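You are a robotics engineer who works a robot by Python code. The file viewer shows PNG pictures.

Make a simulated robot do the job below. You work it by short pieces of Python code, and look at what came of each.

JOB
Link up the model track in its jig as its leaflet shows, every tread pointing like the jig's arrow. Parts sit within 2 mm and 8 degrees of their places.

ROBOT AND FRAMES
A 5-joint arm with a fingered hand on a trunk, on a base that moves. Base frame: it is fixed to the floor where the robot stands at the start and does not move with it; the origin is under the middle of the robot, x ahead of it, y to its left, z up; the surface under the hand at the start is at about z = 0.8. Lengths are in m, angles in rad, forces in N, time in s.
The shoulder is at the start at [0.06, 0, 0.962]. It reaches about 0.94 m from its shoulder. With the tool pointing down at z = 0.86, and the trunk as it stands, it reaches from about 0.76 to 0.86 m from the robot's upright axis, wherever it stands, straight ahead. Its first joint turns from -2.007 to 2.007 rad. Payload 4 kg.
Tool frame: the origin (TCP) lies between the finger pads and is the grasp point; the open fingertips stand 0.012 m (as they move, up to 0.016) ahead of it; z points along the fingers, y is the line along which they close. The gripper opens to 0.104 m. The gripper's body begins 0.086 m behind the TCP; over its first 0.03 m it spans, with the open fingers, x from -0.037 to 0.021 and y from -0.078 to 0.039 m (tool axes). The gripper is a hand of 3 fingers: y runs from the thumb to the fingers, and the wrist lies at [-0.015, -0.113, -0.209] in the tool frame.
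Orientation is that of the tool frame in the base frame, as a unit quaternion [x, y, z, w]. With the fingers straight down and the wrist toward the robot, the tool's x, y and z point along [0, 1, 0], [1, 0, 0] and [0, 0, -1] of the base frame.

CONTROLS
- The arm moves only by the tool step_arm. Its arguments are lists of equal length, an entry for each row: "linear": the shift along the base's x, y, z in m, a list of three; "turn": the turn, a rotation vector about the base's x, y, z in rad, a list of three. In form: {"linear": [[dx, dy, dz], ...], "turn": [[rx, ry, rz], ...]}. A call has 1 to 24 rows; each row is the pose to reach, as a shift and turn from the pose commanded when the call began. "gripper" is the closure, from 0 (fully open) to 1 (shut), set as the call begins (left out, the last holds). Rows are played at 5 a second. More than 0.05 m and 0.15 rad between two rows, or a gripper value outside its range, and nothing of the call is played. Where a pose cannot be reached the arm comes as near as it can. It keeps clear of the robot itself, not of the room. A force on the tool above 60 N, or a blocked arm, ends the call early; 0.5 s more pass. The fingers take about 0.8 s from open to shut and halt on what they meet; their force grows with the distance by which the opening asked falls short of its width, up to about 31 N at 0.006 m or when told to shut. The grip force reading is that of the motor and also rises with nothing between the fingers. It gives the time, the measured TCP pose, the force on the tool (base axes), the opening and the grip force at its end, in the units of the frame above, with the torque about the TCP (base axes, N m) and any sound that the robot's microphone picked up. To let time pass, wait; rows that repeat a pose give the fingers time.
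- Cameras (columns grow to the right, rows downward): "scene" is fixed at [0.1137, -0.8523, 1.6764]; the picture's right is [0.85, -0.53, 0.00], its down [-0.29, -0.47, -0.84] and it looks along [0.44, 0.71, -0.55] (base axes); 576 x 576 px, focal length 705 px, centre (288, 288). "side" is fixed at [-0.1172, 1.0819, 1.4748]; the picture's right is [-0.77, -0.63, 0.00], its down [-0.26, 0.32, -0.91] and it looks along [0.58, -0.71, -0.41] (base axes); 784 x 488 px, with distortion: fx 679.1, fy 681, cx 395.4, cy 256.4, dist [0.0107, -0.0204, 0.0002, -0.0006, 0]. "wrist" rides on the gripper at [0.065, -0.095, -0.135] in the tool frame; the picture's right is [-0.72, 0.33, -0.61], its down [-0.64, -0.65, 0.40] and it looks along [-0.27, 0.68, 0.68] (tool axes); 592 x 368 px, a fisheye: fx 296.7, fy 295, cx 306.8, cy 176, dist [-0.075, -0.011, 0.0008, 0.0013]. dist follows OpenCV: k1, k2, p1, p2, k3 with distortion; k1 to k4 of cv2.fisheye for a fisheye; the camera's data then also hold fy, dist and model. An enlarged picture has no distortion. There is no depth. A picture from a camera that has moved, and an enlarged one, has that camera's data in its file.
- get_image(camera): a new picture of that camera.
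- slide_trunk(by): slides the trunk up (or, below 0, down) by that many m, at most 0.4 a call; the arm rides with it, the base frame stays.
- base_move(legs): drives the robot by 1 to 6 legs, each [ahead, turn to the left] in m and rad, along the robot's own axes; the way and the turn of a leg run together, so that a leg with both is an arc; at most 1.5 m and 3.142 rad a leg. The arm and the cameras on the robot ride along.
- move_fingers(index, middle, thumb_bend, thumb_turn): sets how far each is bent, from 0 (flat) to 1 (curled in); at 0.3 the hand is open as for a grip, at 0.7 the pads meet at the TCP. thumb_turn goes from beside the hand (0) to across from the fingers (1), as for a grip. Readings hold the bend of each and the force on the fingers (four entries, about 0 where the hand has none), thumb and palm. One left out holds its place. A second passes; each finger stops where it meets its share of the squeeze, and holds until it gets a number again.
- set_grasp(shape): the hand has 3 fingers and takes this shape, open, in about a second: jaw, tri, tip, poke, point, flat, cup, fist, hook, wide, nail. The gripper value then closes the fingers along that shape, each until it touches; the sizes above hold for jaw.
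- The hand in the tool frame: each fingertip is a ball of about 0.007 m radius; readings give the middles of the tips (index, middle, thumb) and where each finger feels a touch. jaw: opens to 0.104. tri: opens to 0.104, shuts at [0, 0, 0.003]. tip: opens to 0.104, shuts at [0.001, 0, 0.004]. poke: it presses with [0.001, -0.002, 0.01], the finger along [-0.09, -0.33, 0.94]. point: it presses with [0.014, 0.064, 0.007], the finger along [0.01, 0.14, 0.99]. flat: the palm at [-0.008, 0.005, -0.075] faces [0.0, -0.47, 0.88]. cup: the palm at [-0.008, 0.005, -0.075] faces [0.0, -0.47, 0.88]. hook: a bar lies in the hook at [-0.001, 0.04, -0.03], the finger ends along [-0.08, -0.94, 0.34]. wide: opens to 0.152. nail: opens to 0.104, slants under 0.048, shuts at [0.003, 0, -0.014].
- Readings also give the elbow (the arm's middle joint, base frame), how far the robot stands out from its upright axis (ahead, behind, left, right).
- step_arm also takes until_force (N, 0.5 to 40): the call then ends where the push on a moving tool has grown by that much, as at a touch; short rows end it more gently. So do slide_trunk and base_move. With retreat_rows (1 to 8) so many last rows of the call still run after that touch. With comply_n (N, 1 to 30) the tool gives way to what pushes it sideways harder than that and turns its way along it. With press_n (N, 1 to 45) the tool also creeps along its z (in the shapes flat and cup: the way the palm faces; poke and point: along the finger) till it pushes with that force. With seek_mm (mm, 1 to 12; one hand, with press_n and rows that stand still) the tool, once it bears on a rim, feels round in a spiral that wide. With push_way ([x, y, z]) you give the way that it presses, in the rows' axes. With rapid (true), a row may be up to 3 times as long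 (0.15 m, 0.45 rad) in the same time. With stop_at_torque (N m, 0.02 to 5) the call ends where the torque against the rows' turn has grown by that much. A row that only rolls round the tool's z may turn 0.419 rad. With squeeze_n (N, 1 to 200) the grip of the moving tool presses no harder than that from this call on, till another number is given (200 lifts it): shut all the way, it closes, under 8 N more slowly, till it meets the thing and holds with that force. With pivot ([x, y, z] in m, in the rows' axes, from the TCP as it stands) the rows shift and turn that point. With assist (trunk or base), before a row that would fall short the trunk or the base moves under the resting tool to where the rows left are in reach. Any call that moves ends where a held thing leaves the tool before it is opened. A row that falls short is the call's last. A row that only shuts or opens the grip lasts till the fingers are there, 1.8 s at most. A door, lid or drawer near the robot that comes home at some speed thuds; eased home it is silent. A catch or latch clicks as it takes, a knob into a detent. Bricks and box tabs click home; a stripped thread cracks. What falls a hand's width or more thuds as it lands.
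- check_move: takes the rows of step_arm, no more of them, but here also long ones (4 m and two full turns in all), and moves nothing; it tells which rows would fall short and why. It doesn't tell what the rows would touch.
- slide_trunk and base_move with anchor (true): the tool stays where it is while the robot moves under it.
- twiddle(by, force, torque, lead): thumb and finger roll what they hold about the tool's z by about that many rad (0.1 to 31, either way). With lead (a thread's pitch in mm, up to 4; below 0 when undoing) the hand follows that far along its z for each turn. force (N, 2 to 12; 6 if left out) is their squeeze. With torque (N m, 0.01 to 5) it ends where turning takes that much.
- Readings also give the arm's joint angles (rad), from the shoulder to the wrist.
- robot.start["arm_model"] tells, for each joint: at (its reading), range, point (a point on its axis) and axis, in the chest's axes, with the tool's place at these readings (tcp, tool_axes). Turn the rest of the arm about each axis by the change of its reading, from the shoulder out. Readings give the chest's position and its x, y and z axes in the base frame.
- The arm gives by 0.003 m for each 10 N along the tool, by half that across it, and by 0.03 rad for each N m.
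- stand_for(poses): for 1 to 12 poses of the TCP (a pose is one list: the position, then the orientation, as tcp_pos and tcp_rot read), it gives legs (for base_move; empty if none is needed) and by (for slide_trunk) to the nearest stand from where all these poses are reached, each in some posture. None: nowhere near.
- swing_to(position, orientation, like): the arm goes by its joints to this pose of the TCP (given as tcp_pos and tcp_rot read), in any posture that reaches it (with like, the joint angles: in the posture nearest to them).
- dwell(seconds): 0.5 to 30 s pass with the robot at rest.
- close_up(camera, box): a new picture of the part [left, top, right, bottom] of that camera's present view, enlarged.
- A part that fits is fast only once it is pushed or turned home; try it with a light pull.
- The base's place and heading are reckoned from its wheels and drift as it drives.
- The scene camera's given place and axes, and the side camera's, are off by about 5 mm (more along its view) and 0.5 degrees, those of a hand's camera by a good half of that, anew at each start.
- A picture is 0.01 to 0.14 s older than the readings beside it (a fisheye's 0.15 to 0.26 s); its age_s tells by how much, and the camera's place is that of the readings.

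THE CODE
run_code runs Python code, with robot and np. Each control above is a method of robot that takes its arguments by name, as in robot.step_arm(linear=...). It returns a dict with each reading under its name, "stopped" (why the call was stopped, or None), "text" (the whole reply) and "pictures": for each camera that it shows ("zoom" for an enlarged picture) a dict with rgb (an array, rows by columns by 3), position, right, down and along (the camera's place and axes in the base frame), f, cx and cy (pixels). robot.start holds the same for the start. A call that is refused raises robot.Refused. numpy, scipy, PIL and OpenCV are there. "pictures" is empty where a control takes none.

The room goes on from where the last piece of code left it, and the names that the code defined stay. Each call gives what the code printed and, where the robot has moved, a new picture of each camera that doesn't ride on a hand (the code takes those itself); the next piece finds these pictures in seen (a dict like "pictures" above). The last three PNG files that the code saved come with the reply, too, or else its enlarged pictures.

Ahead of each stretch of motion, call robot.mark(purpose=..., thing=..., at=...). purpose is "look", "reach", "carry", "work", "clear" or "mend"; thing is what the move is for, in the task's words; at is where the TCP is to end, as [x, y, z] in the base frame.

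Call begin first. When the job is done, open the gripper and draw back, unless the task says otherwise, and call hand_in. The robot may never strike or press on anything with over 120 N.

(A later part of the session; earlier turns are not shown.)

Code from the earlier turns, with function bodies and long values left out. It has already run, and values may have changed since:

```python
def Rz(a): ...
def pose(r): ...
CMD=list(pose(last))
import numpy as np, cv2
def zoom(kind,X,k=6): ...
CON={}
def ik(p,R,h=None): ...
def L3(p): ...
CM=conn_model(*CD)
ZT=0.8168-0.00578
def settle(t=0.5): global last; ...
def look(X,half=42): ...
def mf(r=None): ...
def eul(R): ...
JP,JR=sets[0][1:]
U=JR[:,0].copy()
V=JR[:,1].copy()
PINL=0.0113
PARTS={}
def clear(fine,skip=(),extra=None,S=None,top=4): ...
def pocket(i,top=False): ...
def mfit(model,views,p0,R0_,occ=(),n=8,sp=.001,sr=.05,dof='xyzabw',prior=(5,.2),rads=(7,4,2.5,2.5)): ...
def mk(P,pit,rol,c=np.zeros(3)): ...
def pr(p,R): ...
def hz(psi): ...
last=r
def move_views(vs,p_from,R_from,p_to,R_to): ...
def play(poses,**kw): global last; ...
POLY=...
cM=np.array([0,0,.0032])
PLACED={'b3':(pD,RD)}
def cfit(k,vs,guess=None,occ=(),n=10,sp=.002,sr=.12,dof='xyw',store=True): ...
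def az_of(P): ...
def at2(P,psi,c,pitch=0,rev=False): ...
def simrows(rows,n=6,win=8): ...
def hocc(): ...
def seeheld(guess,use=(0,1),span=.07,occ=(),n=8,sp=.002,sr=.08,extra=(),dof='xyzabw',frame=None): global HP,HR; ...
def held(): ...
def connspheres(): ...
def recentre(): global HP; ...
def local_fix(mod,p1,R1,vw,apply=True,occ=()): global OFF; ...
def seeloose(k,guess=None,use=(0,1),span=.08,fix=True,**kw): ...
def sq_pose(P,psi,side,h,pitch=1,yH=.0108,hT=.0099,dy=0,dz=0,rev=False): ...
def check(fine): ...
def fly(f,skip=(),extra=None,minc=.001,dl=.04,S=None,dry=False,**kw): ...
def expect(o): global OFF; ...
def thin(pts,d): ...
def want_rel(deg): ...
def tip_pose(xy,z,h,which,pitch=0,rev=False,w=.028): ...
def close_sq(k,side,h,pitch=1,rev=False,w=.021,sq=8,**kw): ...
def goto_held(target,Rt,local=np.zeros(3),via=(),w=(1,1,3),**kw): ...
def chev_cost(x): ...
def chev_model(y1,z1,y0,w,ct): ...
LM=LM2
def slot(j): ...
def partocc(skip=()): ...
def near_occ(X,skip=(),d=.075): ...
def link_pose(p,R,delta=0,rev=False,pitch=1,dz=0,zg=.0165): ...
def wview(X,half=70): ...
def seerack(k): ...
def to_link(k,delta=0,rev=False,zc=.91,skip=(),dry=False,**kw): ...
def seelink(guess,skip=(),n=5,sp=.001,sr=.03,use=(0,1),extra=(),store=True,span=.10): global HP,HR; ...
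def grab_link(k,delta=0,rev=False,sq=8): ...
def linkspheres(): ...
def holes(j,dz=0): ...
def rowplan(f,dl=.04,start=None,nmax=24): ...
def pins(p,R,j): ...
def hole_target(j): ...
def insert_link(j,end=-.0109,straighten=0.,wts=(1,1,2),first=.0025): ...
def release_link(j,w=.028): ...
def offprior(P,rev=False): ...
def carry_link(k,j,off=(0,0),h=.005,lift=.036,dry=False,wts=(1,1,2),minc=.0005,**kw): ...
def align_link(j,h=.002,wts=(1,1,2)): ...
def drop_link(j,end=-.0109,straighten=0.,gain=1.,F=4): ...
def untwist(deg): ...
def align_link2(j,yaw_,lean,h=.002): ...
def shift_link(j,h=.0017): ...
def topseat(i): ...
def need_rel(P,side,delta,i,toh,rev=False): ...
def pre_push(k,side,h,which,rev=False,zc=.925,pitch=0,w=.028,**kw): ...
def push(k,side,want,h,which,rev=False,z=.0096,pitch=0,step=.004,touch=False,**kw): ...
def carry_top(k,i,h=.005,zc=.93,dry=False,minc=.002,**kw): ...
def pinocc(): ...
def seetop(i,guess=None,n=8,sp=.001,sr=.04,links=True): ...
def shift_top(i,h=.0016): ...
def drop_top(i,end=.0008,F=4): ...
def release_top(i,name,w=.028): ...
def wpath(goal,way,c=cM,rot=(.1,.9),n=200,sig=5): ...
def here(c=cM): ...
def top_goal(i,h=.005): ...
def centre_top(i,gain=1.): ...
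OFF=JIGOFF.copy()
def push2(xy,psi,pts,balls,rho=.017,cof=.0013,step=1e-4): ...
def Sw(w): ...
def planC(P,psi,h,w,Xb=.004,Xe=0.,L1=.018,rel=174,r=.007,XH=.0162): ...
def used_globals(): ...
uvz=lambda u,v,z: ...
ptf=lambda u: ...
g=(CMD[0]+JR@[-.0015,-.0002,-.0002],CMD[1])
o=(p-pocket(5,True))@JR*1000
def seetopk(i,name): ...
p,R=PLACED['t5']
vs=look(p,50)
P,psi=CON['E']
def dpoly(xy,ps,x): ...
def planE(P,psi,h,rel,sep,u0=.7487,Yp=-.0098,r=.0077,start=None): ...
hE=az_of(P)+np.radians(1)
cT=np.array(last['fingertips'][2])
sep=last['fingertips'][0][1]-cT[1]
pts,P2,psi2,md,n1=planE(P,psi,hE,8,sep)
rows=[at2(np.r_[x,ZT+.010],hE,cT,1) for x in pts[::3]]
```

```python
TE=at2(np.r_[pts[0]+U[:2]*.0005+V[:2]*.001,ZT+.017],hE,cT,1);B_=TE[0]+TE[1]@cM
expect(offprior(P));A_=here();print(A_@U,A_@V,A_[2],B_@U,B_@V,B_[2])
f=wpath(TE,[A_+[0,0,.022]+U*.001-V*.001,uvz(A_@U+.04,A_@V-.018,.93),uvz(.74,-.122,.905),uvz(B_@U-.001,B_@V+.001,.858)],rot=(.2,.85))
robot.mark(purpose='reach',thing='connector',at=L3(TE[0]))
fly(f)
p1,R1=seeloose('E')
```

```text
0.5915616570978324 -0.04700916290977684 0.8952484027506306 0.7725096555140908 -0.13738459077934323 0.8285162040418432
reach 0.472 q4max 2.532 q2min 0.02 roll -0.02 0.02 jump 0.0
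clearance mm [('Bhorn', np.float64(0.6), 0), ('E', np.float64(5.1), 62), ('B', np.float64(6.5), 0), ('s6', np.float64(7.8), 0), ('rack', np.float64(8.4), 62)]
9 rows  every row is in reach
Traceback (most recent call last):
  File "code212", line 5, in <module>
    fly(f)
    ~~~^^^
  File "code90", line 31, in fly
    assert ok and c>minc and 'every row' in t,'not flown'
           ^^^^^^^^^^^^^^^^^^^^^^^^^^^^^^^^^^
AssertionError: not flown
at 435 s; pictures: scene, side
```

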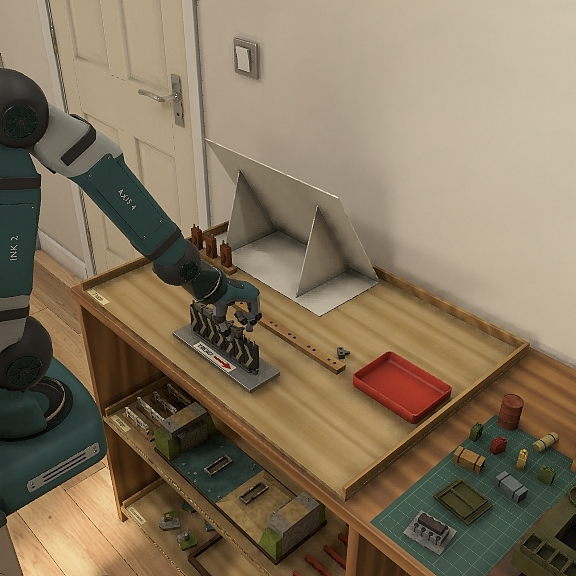

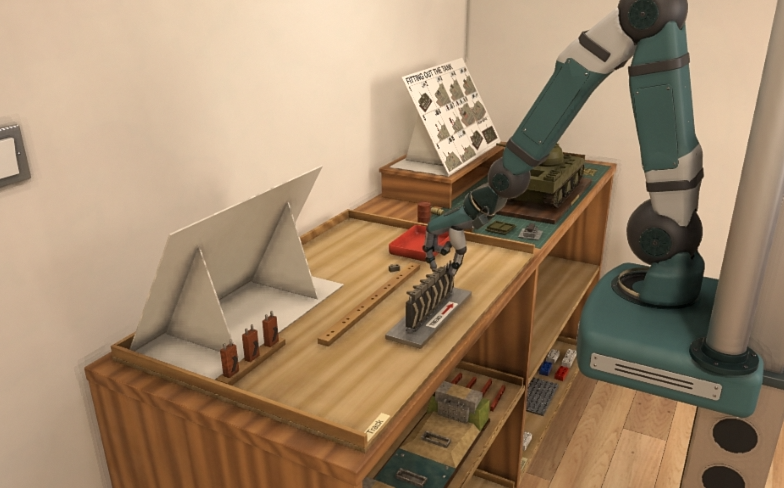

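```python
f=wpath(TE,[A_+[0,0,.022]+U*.002-V*.0025,uvz(A_@U+.04,A_@V-.02,.931),uvz(.74,-.122,.905),uvz(B_@U-.001,B_@V+.001,.858)],rot=(.2,.85))
clear(simrows(rowplan(f)[0])[2:])
robot.mark(purpose='reach',thing='connector',at=L3(TE[0]))
fly(f,minc=.0004)
p1,R1=seeloose('E')
for i,n_ in ((1,'H'),(2,'K'),(3,'F'),(4,'C'),(5,'B')): seetopk(i,n_)
```

```text
clearance mm [('Bhorn', np.float64(0.8), 0), ('E', np.float64(5.1), 60), ('B', np.float64(6.6), 0), ('rack', np.float64(8.4), 60)]
reach 0.472 q4max 2.532 q2min 0.02 roll -0.02 0.02 jump 0.0
clearance mm [('Bhorn', np.float64(0.6), 0), ('E', np.float64(5.1), 62), ('B', np.float64(6.5), 0), ('s6', np.float64(7.8), 0), ('rack', np.float64(8.4), 62)]
9 rows  every row is in reach
t 438.1 F [-0.2 -0.2  0. ] err [ 1.6  1.1 -2.7]
E (np.float64(0.76), [(301, 0.07), (106, 0.09)]) u,v,z 0.7587 -0.1505 0.8168 horn-U -37.6 rel -25.4 moved [0. 0. 0.]
 wrist (np.float64(0.47), [(0, None)]) lateral [-0.58 -0.74  0.22] depth 0.59
 tip 2 off [-1.13  2.06  0.38] ([22, 25], 0.04)
 tip 0 off [-0.17  2.56 -0.56] ([35, 34], 0.07)
 hand off [-0.62  2.2  -0.08]
 index [19.7 29.5 11. ] thumb [-19.2  10.4  11.2]
t1 H (np.float64(0.7), [(263, 0.1), (281, 0.1)]) [ 0.75 -0.91  0.57] [-1.  -0.3  0.1]
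t2 K (np.float64(0.74), [(257, 0.11), (238, 0.08)]) [ 1.06 -0.45  0.5 ] [ 0.5 -0.3 -0.2]
t3 F (np.float64(0.69), [(256, 0.1), (237, 0.11)]) [ 0.31 -0.14  0.53] [-3.3 -0.3 -0.2]
t4 C (np.float64(0.71), [(236, 0.1), (224, 0.11)]) [0.11 0.22 0.51] [ 5.1 -0.4 -0.3]
t5 B (np.float64(0.75), [(258, 0.09), (217, 0.05)]) [0.65 0.28 0.49] [-0.8 -0.4 -0.1]
at 438 s; pictures: scene, side, a.png
```

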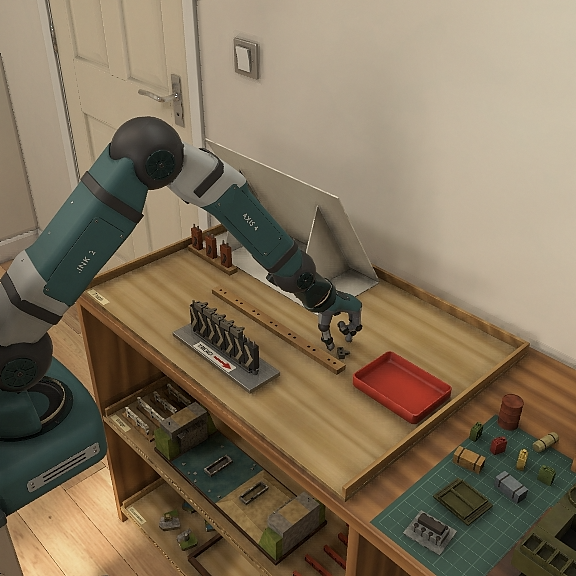

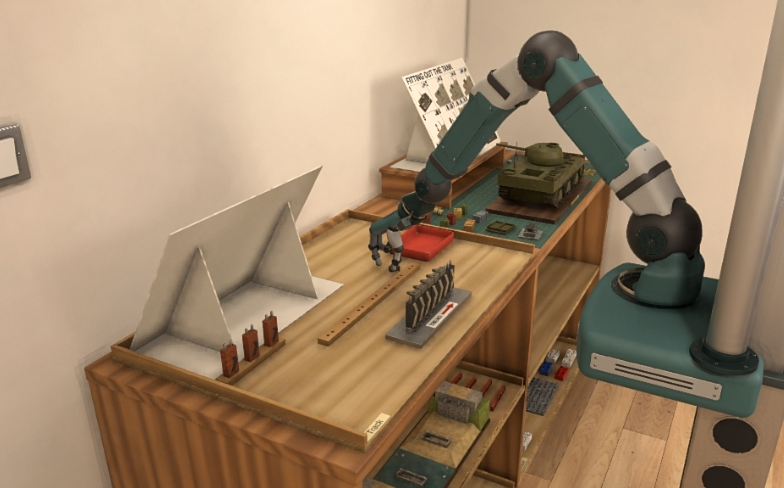

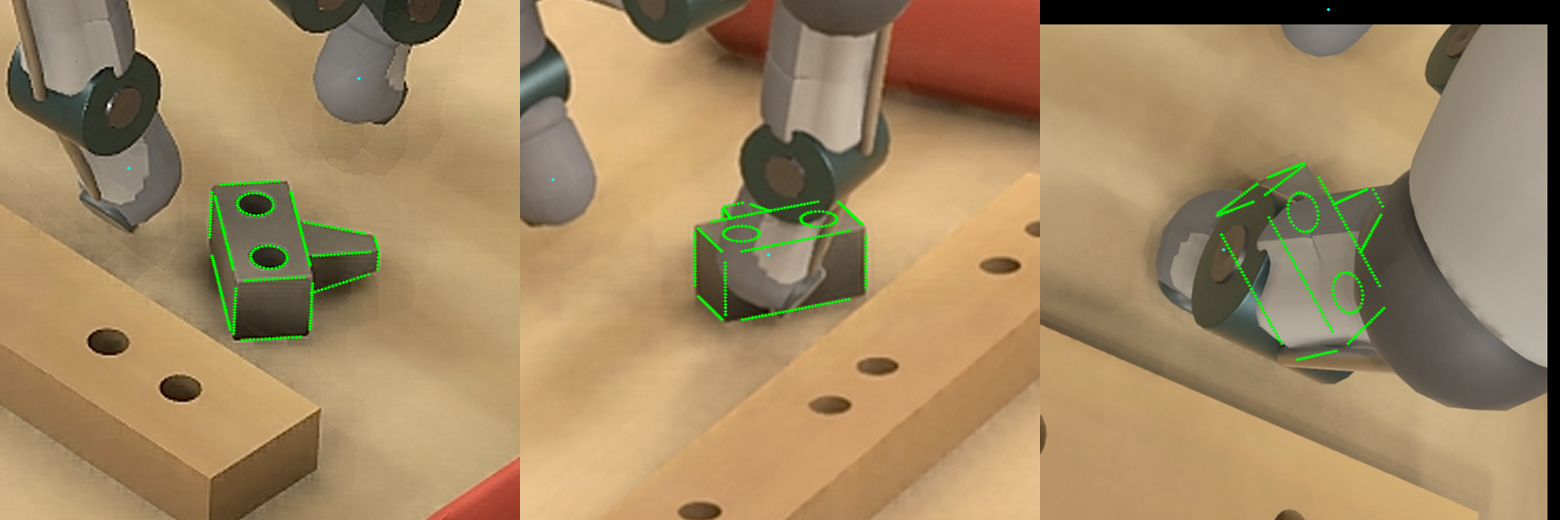

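```python
P,psi=CON['E'];cT=np.array(last['fingertips'][2]);sep=last['fingertips'][0][1]-cT[1]
pts,P2,psi2,md,n1=planE(P,psi,hE,7,sep,u0=.7490)
nA=n1-12;xyA,psA,_=push2(P[:2],psi,pts[:nA],[(np.zeros(2),.0077)])[-1];print('mid',np.degrees(psA-psi),Rz(psA)[:2,:2].T@(pts[nA-1]-xyA))
st=list(thin(pts[:nA],.005))
rows=[at2(np.r_[pts[0],ZT+.012],hE,cT,1.5)]+[at2(np.r_[x,ZT+.0099],hE,cT,1.5) for x in st]
print(len(rows));cl=clear(simrows(rows),skip=['E']);assert cl>.003
robot.mark(purpose='work',thing='connector',at=L3(rows[-1][0]))
play(rows);settle();print('t',last['clock'],'F',mf().round(1))
p1,R1=seeloose('E',guess=(np.r_[xyA,P[2]],psA),n=16,sp=.002,sr=.2)
```

```text
mid 18.2258331802761 [-0.0136 -0.008 ]
8
clearance mm [('rack', np.float64(4.5), 20), ('tray', np.float64(34.4), 56), ('Bhorn', np.float64(71.2), 18), ('B', np.float64(78.3), 18)]
t 440.8 F [-0.  -0.1 -0.4]
E (np.float64(0.81), [(222, 0.05), (205, 0.06)]) u,v,z 0.7738 -0.1644 0.8168 horn-U -18.3 rel -5.1 moved [ 17.5 -10.8   0. ]
 wrist (np.float64(0.77), [(200, 0.05)]) lateral [ 0.07 -0.31  0.23] depth -3.21
 tip 2 off [-0.38 -0.32  1.41] ([22, 25], 0.08)
 tip 0 off [ 0.88  0.12 -0.07] ([35, 35], 0.08)
 hand off [-0.07 -0.03  0.69]
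 index [28.4  1.4  5.1] thumb [-14.6  -3.7   4.8]
at 441 s; pictures: scene, side, a.png
```

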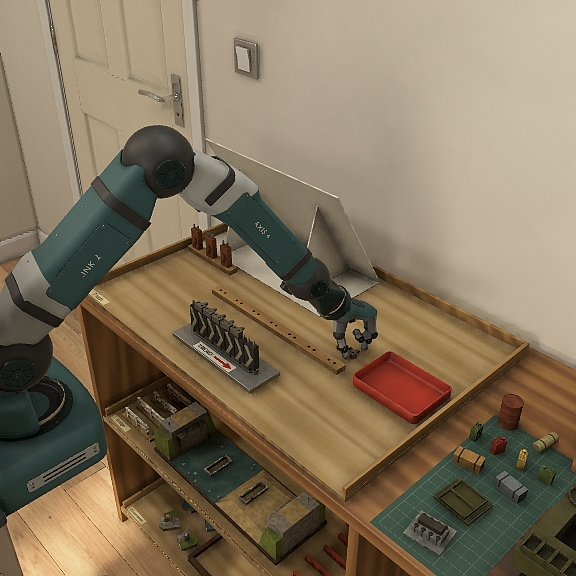

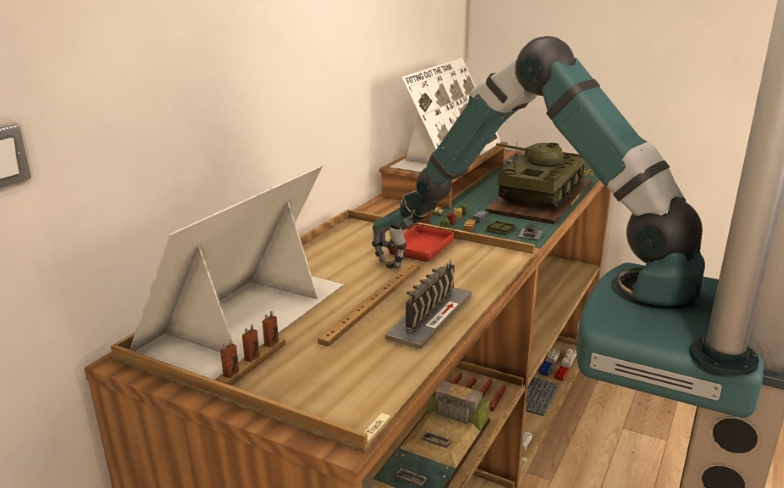

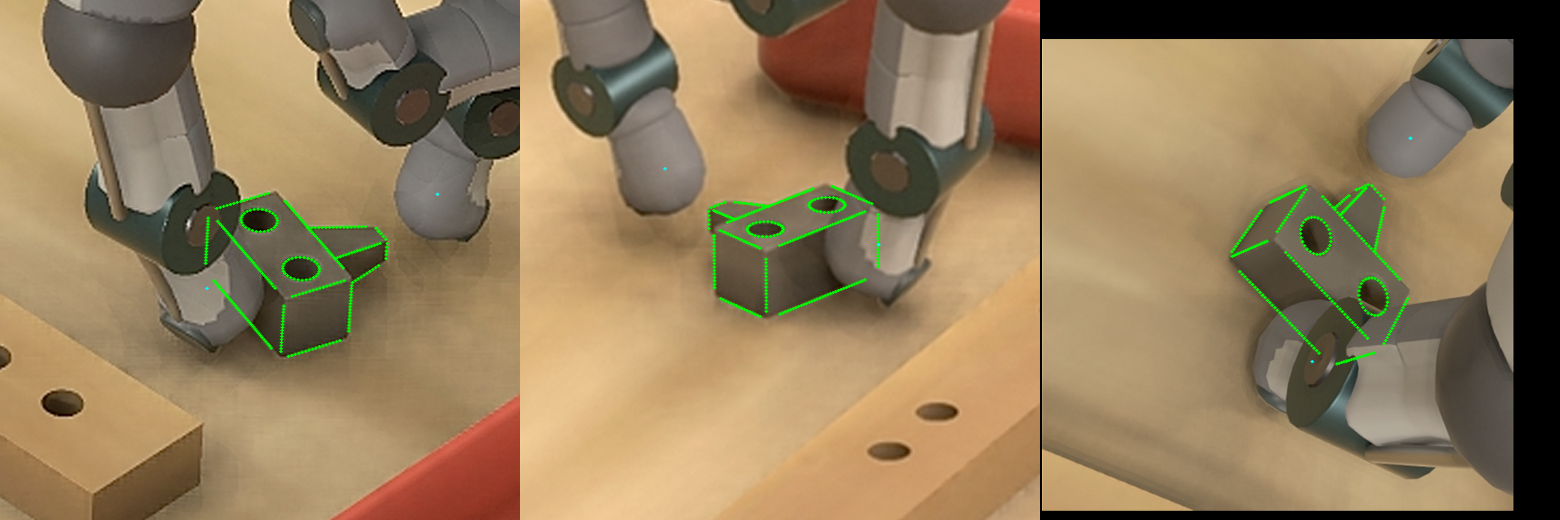

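```python
P,psi=CON['E'];t0=CMD[0]+CMD[1]@cT;r_=.0082;xy=np.array(P[:2]);ps=psi;R2=lambda a:Rz(a)[:2,:2]
pts=[t0[:2],xy+R2(ps)@[-.0059-r_-.0012,-.007],xy+R2(ps)@[-.0059-r_-.0005,-.0098]]
for k in range(300):
    if want_rel(8.5)(np.r_[xy,P[2]],ps)<=0: break
    nx=xy+R2(ps)@[-.0059-r_+.0004,-.0098];xy,ps,_=push2(xy,ps,[pts[-1],nx],[(np.zeros(2),r_)])[-1];pts.append(nx)
P2=np.r_[xy,P[2]];psi2=ps;print(P2@U,P2@V,np.degrees(ps-psi))
hG=psi2-np.radians(5.5);T=sq_pose(P2,psi2,-1,hG,yH=.0108,hT=.0100)
st=pts[1:3]+list(thin(pts[2:],.004))
rows=[at2(np.r_[x,ZT+.0099],hE+(hG-hE)*min(1,(j+1)/4),cT,1.5) for j,x in enumerate(st)];rows+=[rows[-1],T]
print(len(rows),np.degrees(hG-hE));cl=clear(simrows(rows),skip=['E']);assert cl>.003
robot.mark(purpose='work',thing='connector',at=L3(T[0]))
play(rows);settle();print('t',last['clock'],'F',mf().round(1))
p1,R1=seeloose('E',guess=(P2,psi2),n=14,sp=.0015,sr=.12)
```

```text
0.7808642504782672 -0.16617900288162007 13.903105439855333
7 1.326364530605847
clearance mm [('rack', np.float64(11.9), 12), ('tray', np.float64(27.2), 36), ('Bhorn', np.float64(82.4), 12), ('s7pins', np.float64(86.8), 14)]
t 443.1 F [ 0.3 -0.1  0.4]
E (np.float64(0.79), [(217, 0.07), (297, 0.08)]) u,v,z 0.7807 -0.1667 0.8168 horn-U -2.9 rel 10.4 moved [ 7.2 -0.9  0. ]
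 wrist (np.float64(0.78), [(294, 0.05)]) lateral [-0.52  0.8  -0.8 ] depth -3.99
 tip 2 off [-0.32 -0.85  1.14] ([18, 22], 0.05)
 tip 0 off [ 0.22 -0.7   0.57] ([32, 34], 0.1)
 hand off [-0.61  0.58  0.02]
 index [ 19.5 -10.9   3.6] thumb [-23.4  -5.4   3.8]
at 443 s; pictures: scene, side, a.png
```

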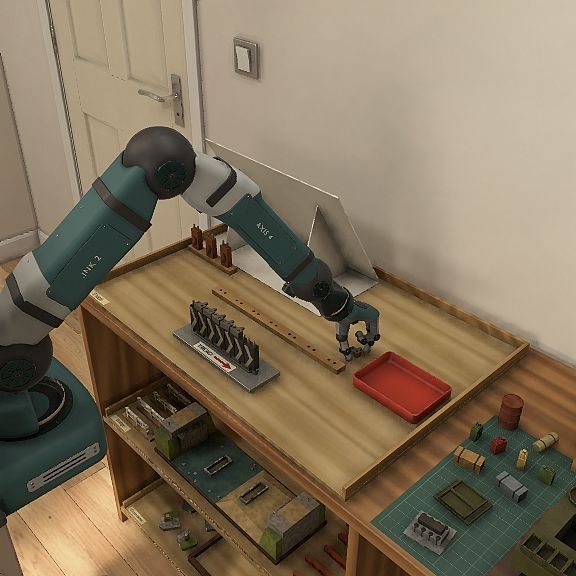

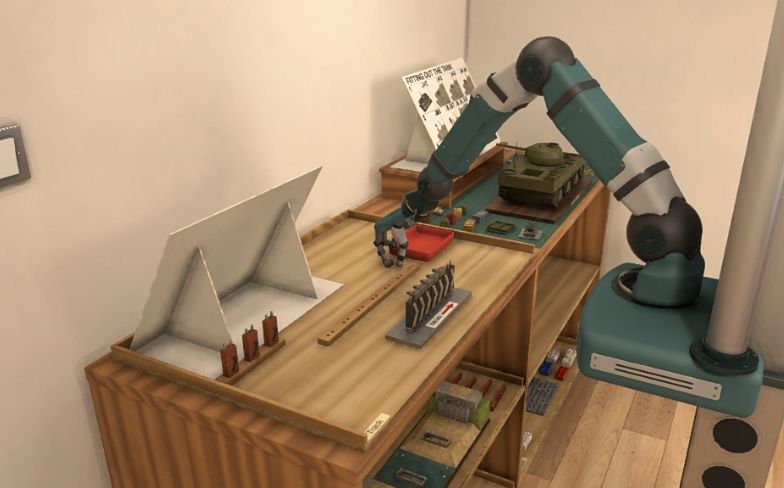

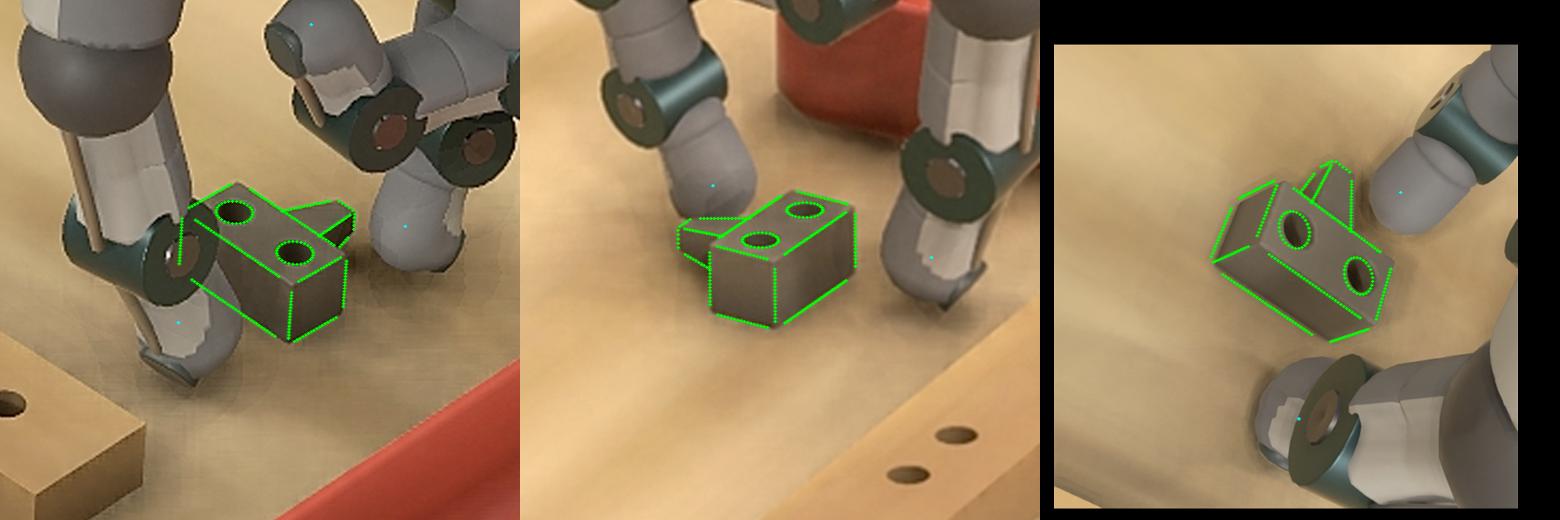

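```python
P,psi=CON['E'];hG=psi-np.radians(7)
g=close_sq('E',-1,hG,w=.021,yH=.0104,hT=.0099)
p1,R1=seeheld(g,occ=near_occ(g[0],['E'],d=.2))
```

```text
F [-0.6 -0.2  0.3]
t 446.2 F [0.1 0.6 0.3] grip 7.9 0.009 [0.0008, 0.0083, 0.0038] [-0.0001, -0.0129, 0.0021] [[0.0009, 0.005, 0.0042], None, [0.0011, -0.0073, 0.0026]]
held (np.float64(0.68), [(70, 0.09), (247, 0.1)]) jig [ 187.76 -170.19   -5.81] ypr [-6.4  1.  -0.5] 
 index [ 8.9 -8.6  3.4] thumb [-12.3  -8.1   4.4]
at 446 s; pictures: scene, side, a.png
```

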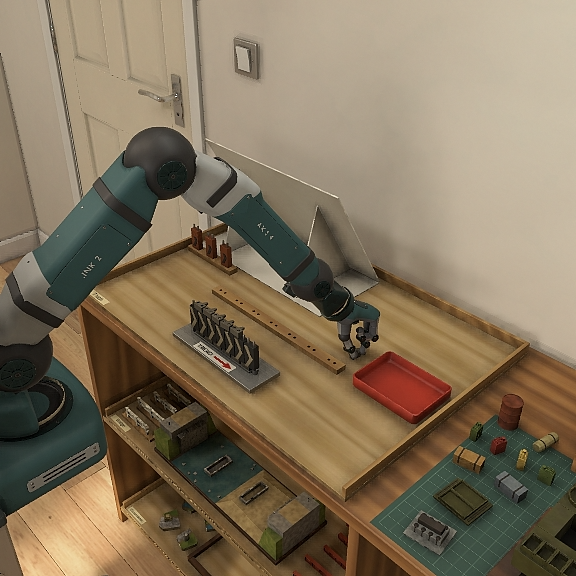

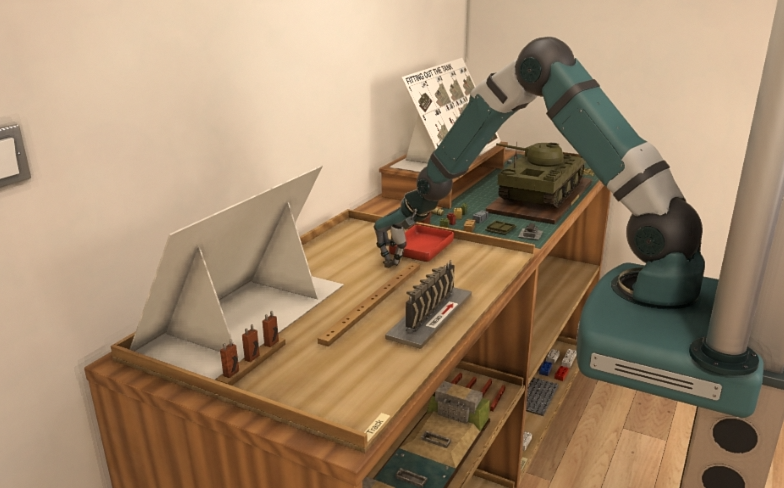

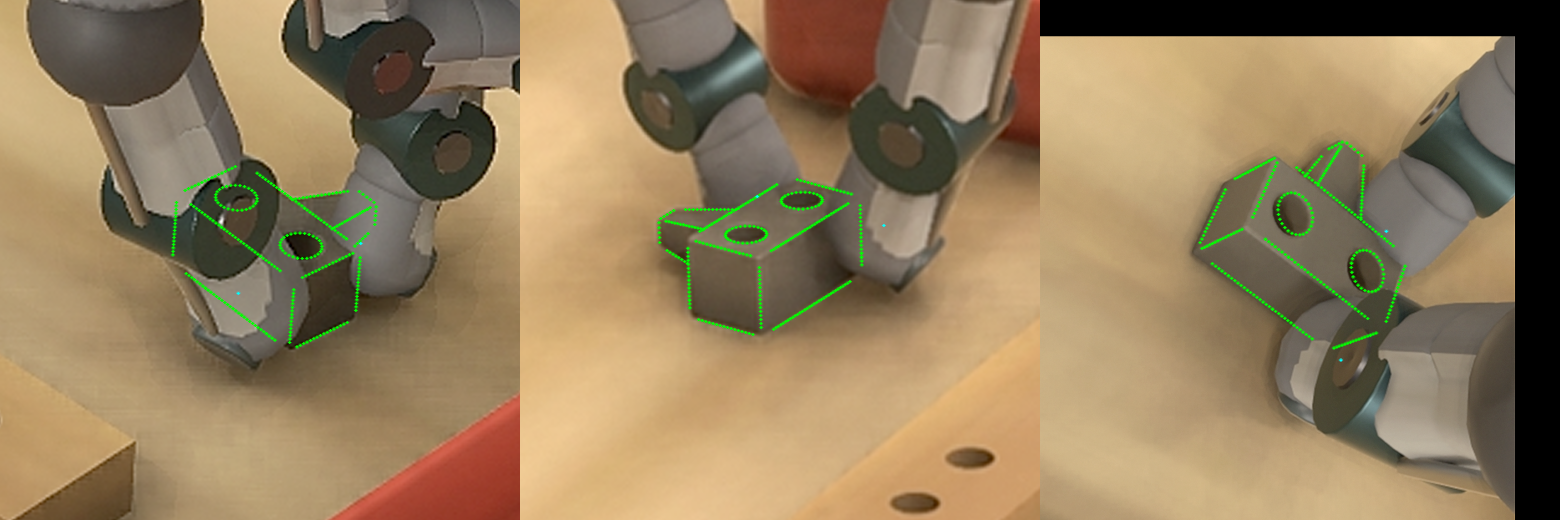

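```python
recentre();PARTS.pop('E');CON.pop('E')
for j in (6,7):
    k='s%d'%j;p0,R0_=PLACED[k];p1,R1,info=mfit(LM,[zoom('scene',p0),zoom('side',p0)],p0,R0_,occ=hocc()+near_occ(p0,[k]),n=5,sp=.0004,sr=.015,rads=(5,3,2.5));print(k,info[0],((p1-slot(j))@JR*1000).round(2),eul(JR.T@R1))
    if info[0]>.5: PLACED[k]=(p1,R1);PARTS[k]=('link',p1,R1)
print(topseat(6)[1:])
Gt=top_goal(6,.005);A_=CMD[0]+CMD[1]@HP;B_=Gt[0]+Gt[1]@HP;print(ik(*Gt)[0].round(3))
f=wpath(Gt,[A_+[0,0,.03],uvz(.745,-.15,.895),uvz(.64,-.09,.935),uvz(B_@U+.003,B_@V-.001,.927)],c=HP,rot=(.15,.85))
robot.mark(purpose='carry',thing='connector',at=L3(Gt[0]))
fly(f,extra=connspheres(),minc=.002);print(last['grasp_force'],last['fingertips'])
e=seetop(6,n=10,sp=.002,sr=.06)
```

```text
s6 0.67 [0.41 0.52 0.15] [-0.3  0.1 -0.1]
s7 0.64 [0.32 0.5  0.26] [ 2.3 -0.  -0.6]
(np.float64(-2.0875755727877885), np.float64(0.012561316093970681))
rest error [ 0.6 -0.1  0.1] [ 2.46 -0.08]
[ 0.148  0.044  0.     2.498  0.    -0.084 -0.078]
reach 0.49 q4max 2.493 q2min 0.0 roll -0.12 -0.08 jump 0.0
clearance mm [('s7pins', np.float64(4.7), 62), ('s6pins', np.float64(4.8), 62), ('B', np.float64(6.1), 62), ('Bhorn', np.float64(14.3), 62), ('s7', np.float64(15.9), 62)]
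9 rows  every row is in reach
t 448.9 F [-0.1 -0.2 -0.1] err [-0.3  2.6 -1.7]
7.7 [[0.0008, 0.0083, 0.0038], [-0.0089, -0.0022, -0.0586], [-0.0001, -0.0129, 0.0021]]
held (np.float64(0.63), [(54, 0.16), (265, 0.11)]) jig [  0.44 -65.86  84.98] ypr [-1.6  0.3  0.6] 
 index [ 10.7 -11.7   3.8] thumb [-10.6 -11.3   4.6]
  s6 0.66 [0.41 0.52 0.18] [-0.2  0.2 -0.2]
  s7 0.63 [0.31 0.5  0.31] [ 2.3  0.1 -0.7]
bottom off [ 0.16  3.12 16.01] pin line yaw -2.0 pin gap 12.57 [-0.0001, -0.0129, 0.0021]
at 449 s; pictures: scene, side, a.png
```

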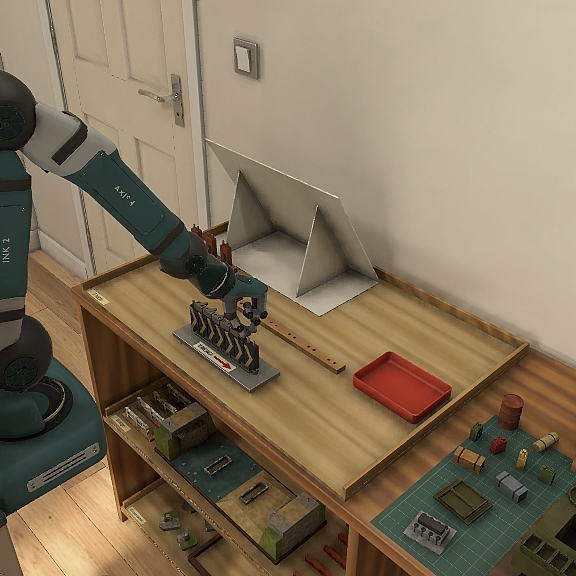

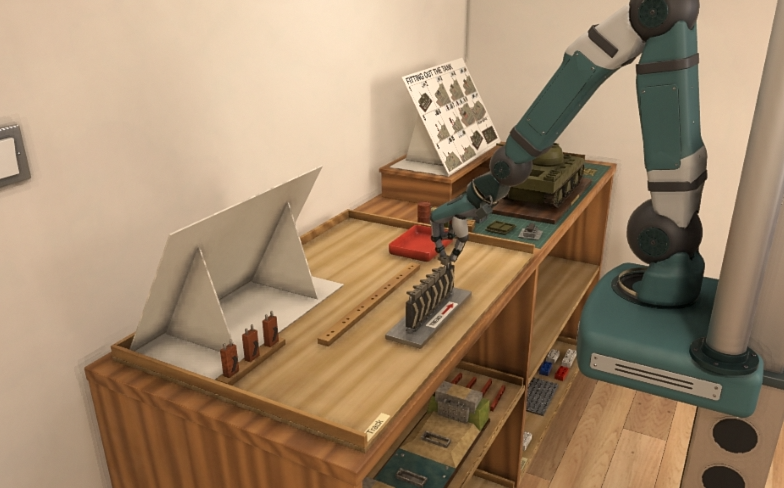

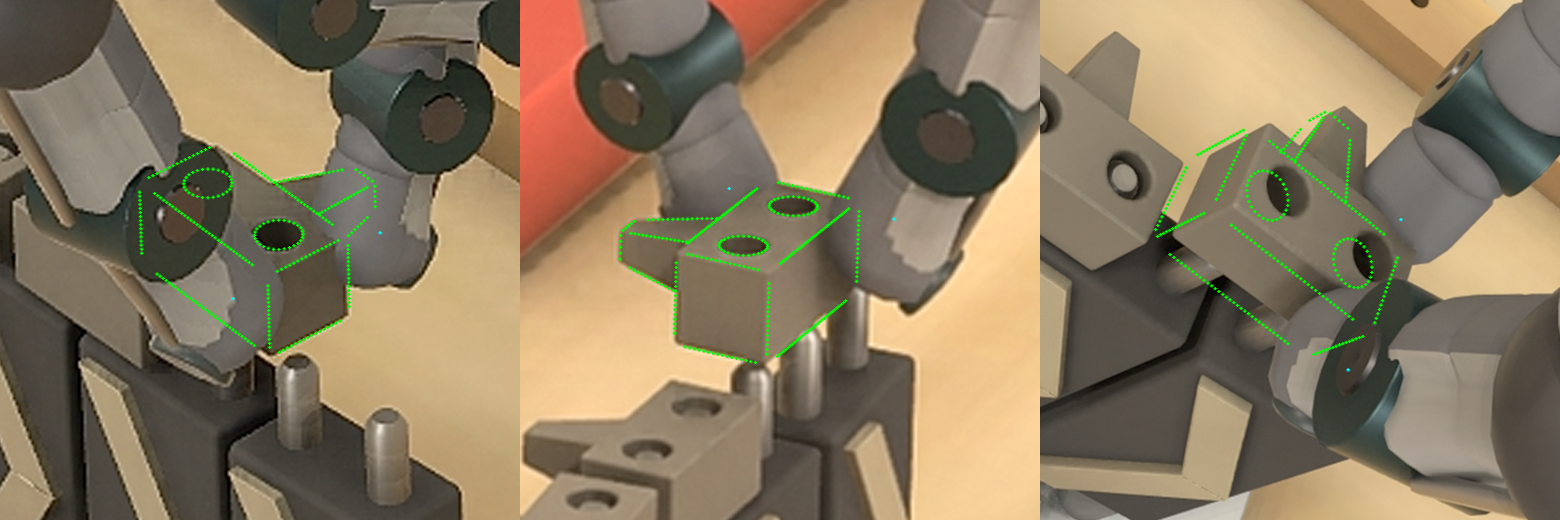

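```python
e=shift_top(6,h=.0017)
```

```text
held (np.float64(0.62), [(56, 0.2), (263, 0.11)]) jig [  0.08 -69.36  81.33] ypr [-1.7  0.4  0.2] 
 index [ 10.9 -11.3   4.4] thumb [-10.4 -11.    5.3]
bottom off [-0.21 -0.41 12.36] pin line yaw -2.0 pin gap 12.57 [-0.0001, -0.0129, 0.0021]
at 450 s; pictures: scene, side, a.png
```

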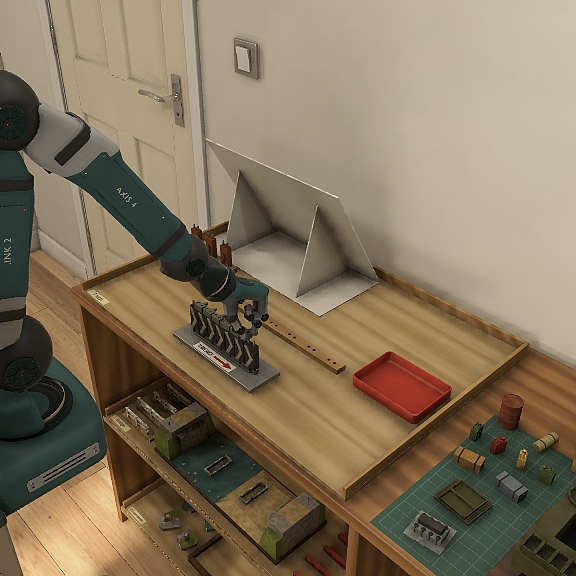

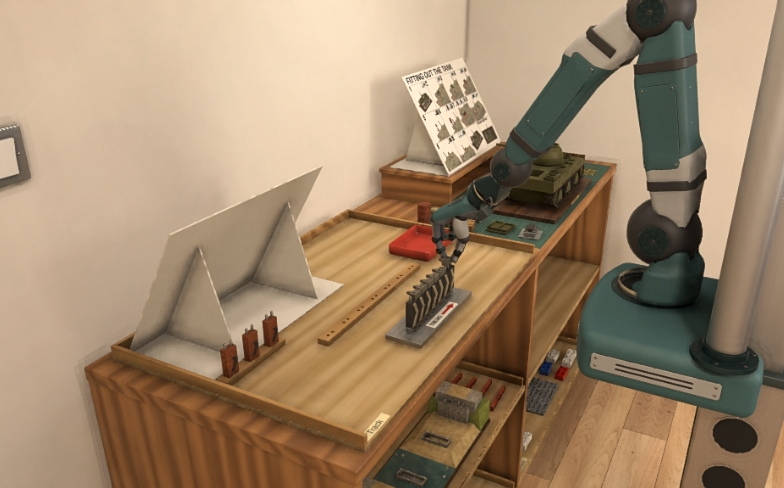

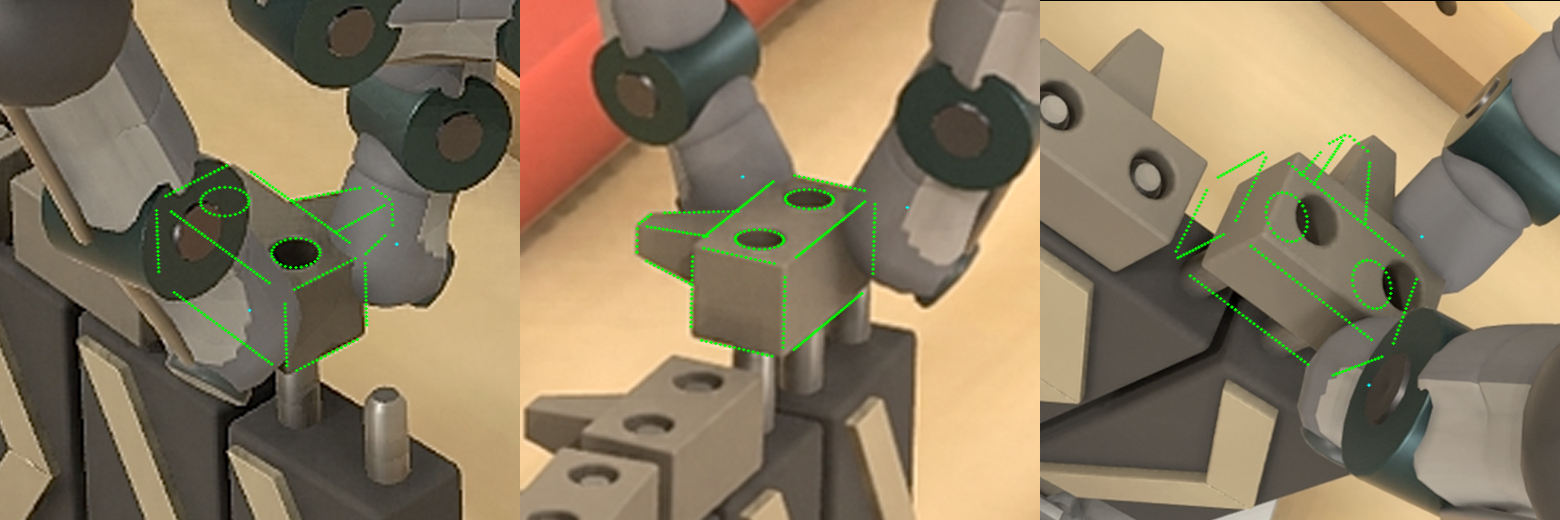

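```python
h_=e[2]/1000;rows=[(CMD[0]+[0,0,z-h_],CMD[1]) for z in (PINL+.0002,PINL-.001,PINL-.003,PINL-.0055,PINL-.008,.0008)]
robot.mark(purpose='carry',thing='connector',at=L3(rows[-1][0]))
r=play(rows,until_force=4);settle();print('t',last['clock'],'F',mf().round(1),last['grasp_force'],last['fingertips'][0],last['fingertips'][2])
e=seetop(6,n=8,sp=.001,sr=.04);p,R=held();o=(p-pocket(6,True))@JR*1000;print('off nominal',o.round(2))
```

```text
t 452.2 F [-0.1  0.3 -0.2] 7.7 [0.0008, 0.0083, 0.0038] [0.0007, -0.0135, 0.0019]
held (np.float64(0.67), [(66, 0.22), (235, 0.09)]) jig [  0.96 -68.93  70.71] ypr [-3.1  0.3 -0.7] 
 index [ 10.4 -11.6   3.3] thumb [-11.5 -11.    4.3]
  s6 0.69 [0.58 0.57 0.32] [ 0.1  0.3 -0.3]
  s7 0.62 [0.38 0.46 0.42] [ 2.1  0.1 -0.5]
bottom off [ 0.46 -0.05  1.6 ] pin line yaw -2.9 pin gap 12.84 [0.0007, -0.0135, 0.0019]
off nominal [0.96 0.77 1.96]
at 452 s; pictures: scene, side, a.png
```

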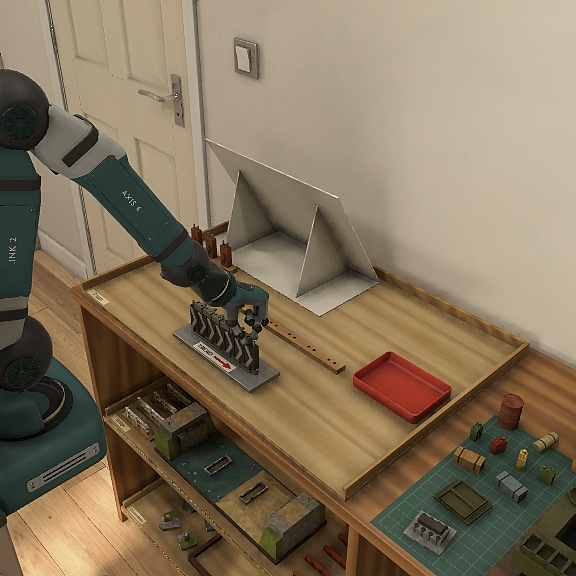

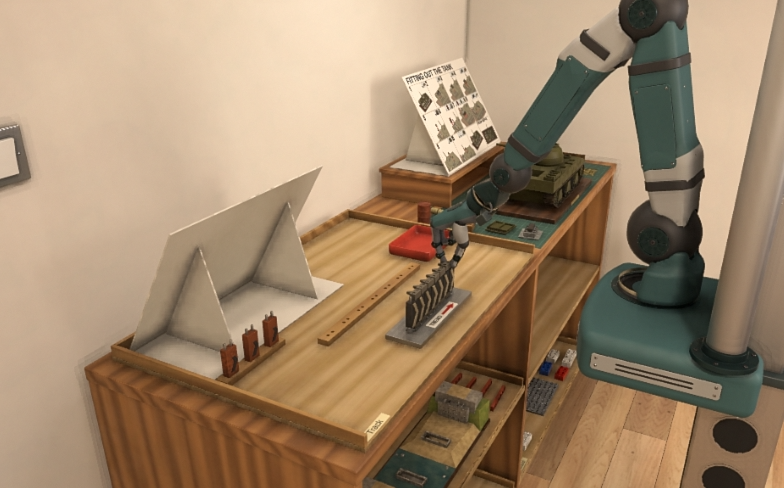

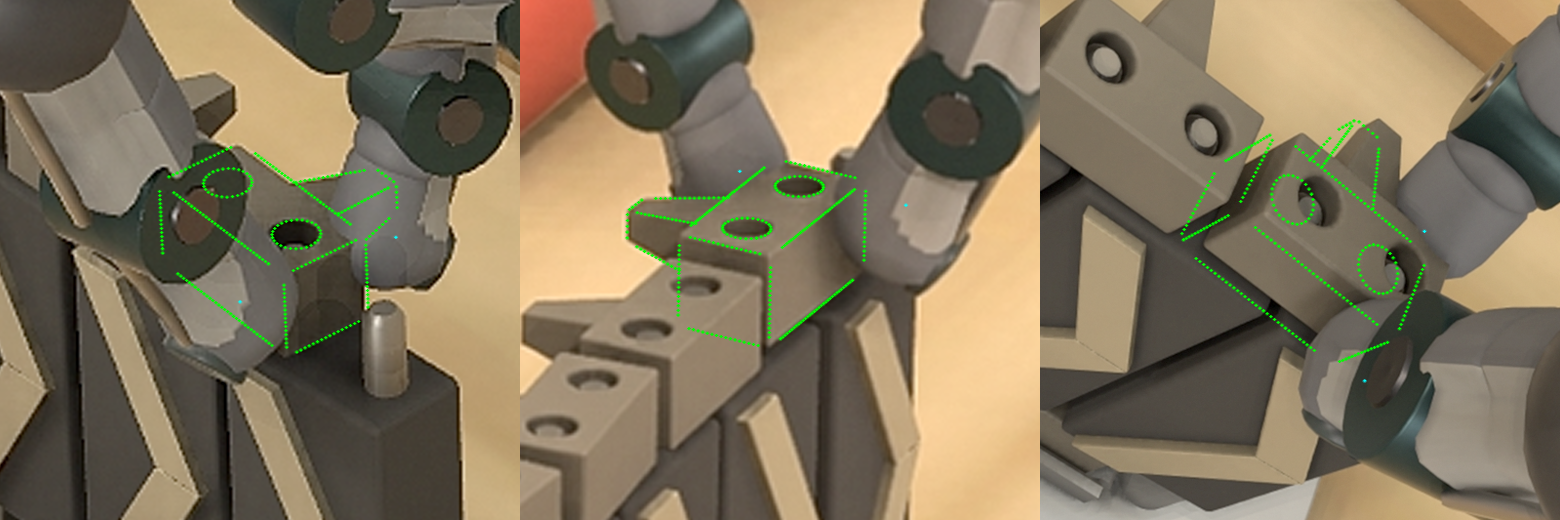

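```python
g=(CMD[0]+JR@[-.0003,-.0004,-.0011],CMD[1]);robot.mark(purpose='carry',thing='connector',at=L3(g[0]))
play([g]);settle();print('F',mf().round(1));e=seetop(6,n=6,sp=.0008);p,R=held();o=(p-pocket(6,True))@JR*1000;print('off nominal',o.round(2))
if np.hypot(o[0]-.3,o[1]+.1)<1.0: release_top(6,'E')
```

```text
F [ 0.  -0.2  0.6]
held (np.float64(0.64), [(80, 0.21), (233, 0.1)]) jig [  1.12 -69.99  69.82] ypr [-4.1  0.5  0.5] 
 index [ 10.  -10.7   3.3] thumb [-11.8 -10.5   4.2]
  s6 0.65 [0.78 0.28 0.49] [ 0.6  0.6 -0.2]
  s7 0.63 [0.42 0.27 0.35] [ 1.8  0.2 -0. ]
bottom off [ 0.32 -0.57  0.64] pin line yaw -3.9 pin gap 12.91 [0.0007, -0.0135, 0.0019]
off nominal [ 1.12 -0.28  1.07]
F [-0.1  0.1  0.2]
held (np.float64(0.7), [(190, 0.1), (225, 0.09)]) jig [  0.57 -69.21  69.3 ] ypr [-2.4 -0.2 -0.6] 
 index [ 23.3 -13.5   4.2] thumb [-18.5 -10.4   3.4]
  s6 0.63 [0.51 0.26 0.28] [ 0.6  0.2 -0.2]
  s7 0.62 [0.35 0.56 0.31] [ 1.8  0.  -0.7]
bottom off [ 0.16 -0.24  0.29] pin line yaw -2.8 pin gap 12.23 [0.001, -0.0206, 0.003]
off nominal [0.57 0.49 0.55]
at 455 s; pictures: scene, side, a.png
```

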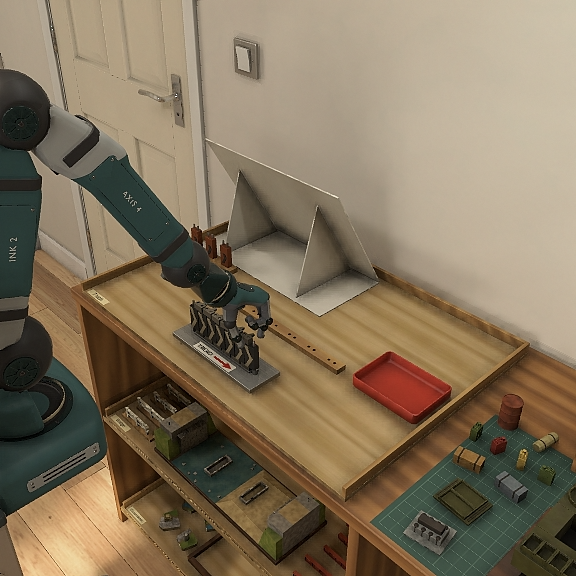

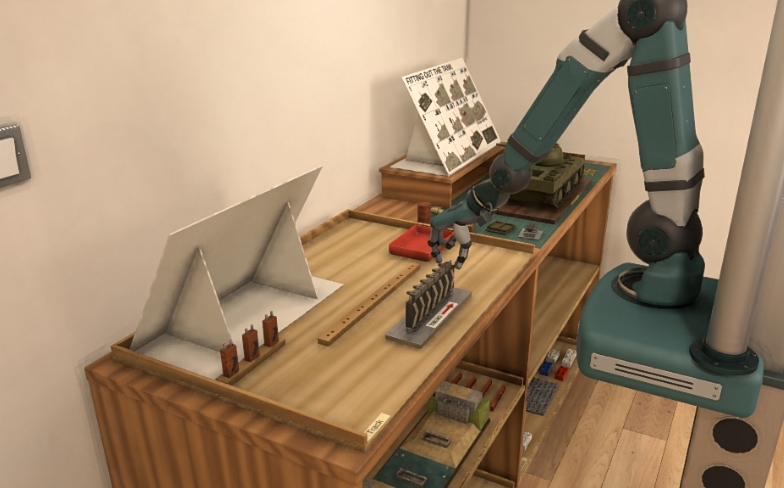

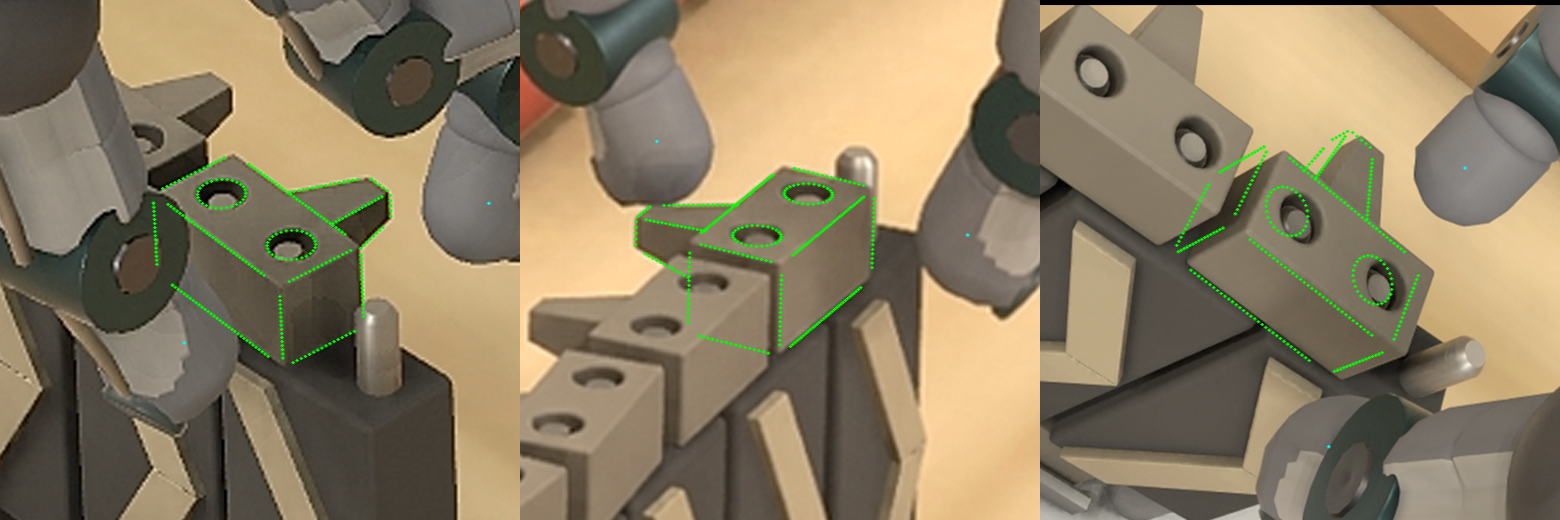

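```python
A_=here();a0=pr(*CMD);TZ=mk(uvz(.66,-.10,1.04),a0[0],a0[1],cM)
f=wpath(TZ,[A_+[0,0,.025]-V*.002,uvz(A_@U+.022,A_@V-.01,.965)])
fly(f,S=Sw(.104),dry=True)
robot.mark(purpose='clear',thing='track',at=L3(TZ[0]))
fly(f,gripper=0.0);print(last['grip_width'],last['fingertips'])
```

```text
reach 0.399 q4max 2.508 q2min -0.04 roll -0.09 -0.09 jump 0.0
clearance mm [('s7pins', np.float64(26.0), 0), ('E', np.float64(26.8), 0), ('Ehorn', np.float64(32.4), 0), ('s6pins', np.float64(34.4), 0), ('s7', np.float64(37.3), 0)]
6 rows  every row is in reach
reach 0.399 q4max 2.508 q2min -0.04 roll -0.09 -0.09 jump 0.0
clearance mm [('Ehorn', np.float64(4.6), 0), ('E', np.float64(5.0), 2), ('s7', np.float64(6.9), 0), ('s7pins', np.float64(8.6), 0), ('s6', np.float64(10.5), 0)]
6 rows  every row is in reach
t 457.7 F [-0.1  0.3 -0.1] err [ 2.  -0.  -1.1]
0.0958 [[-0.0002, 0.0566, 0.0029], [-0.0094, -0.0043, -0.0474], [-0.0001, -0.0595, 0.0009]]
at 458 s; pictures: scene, side
```

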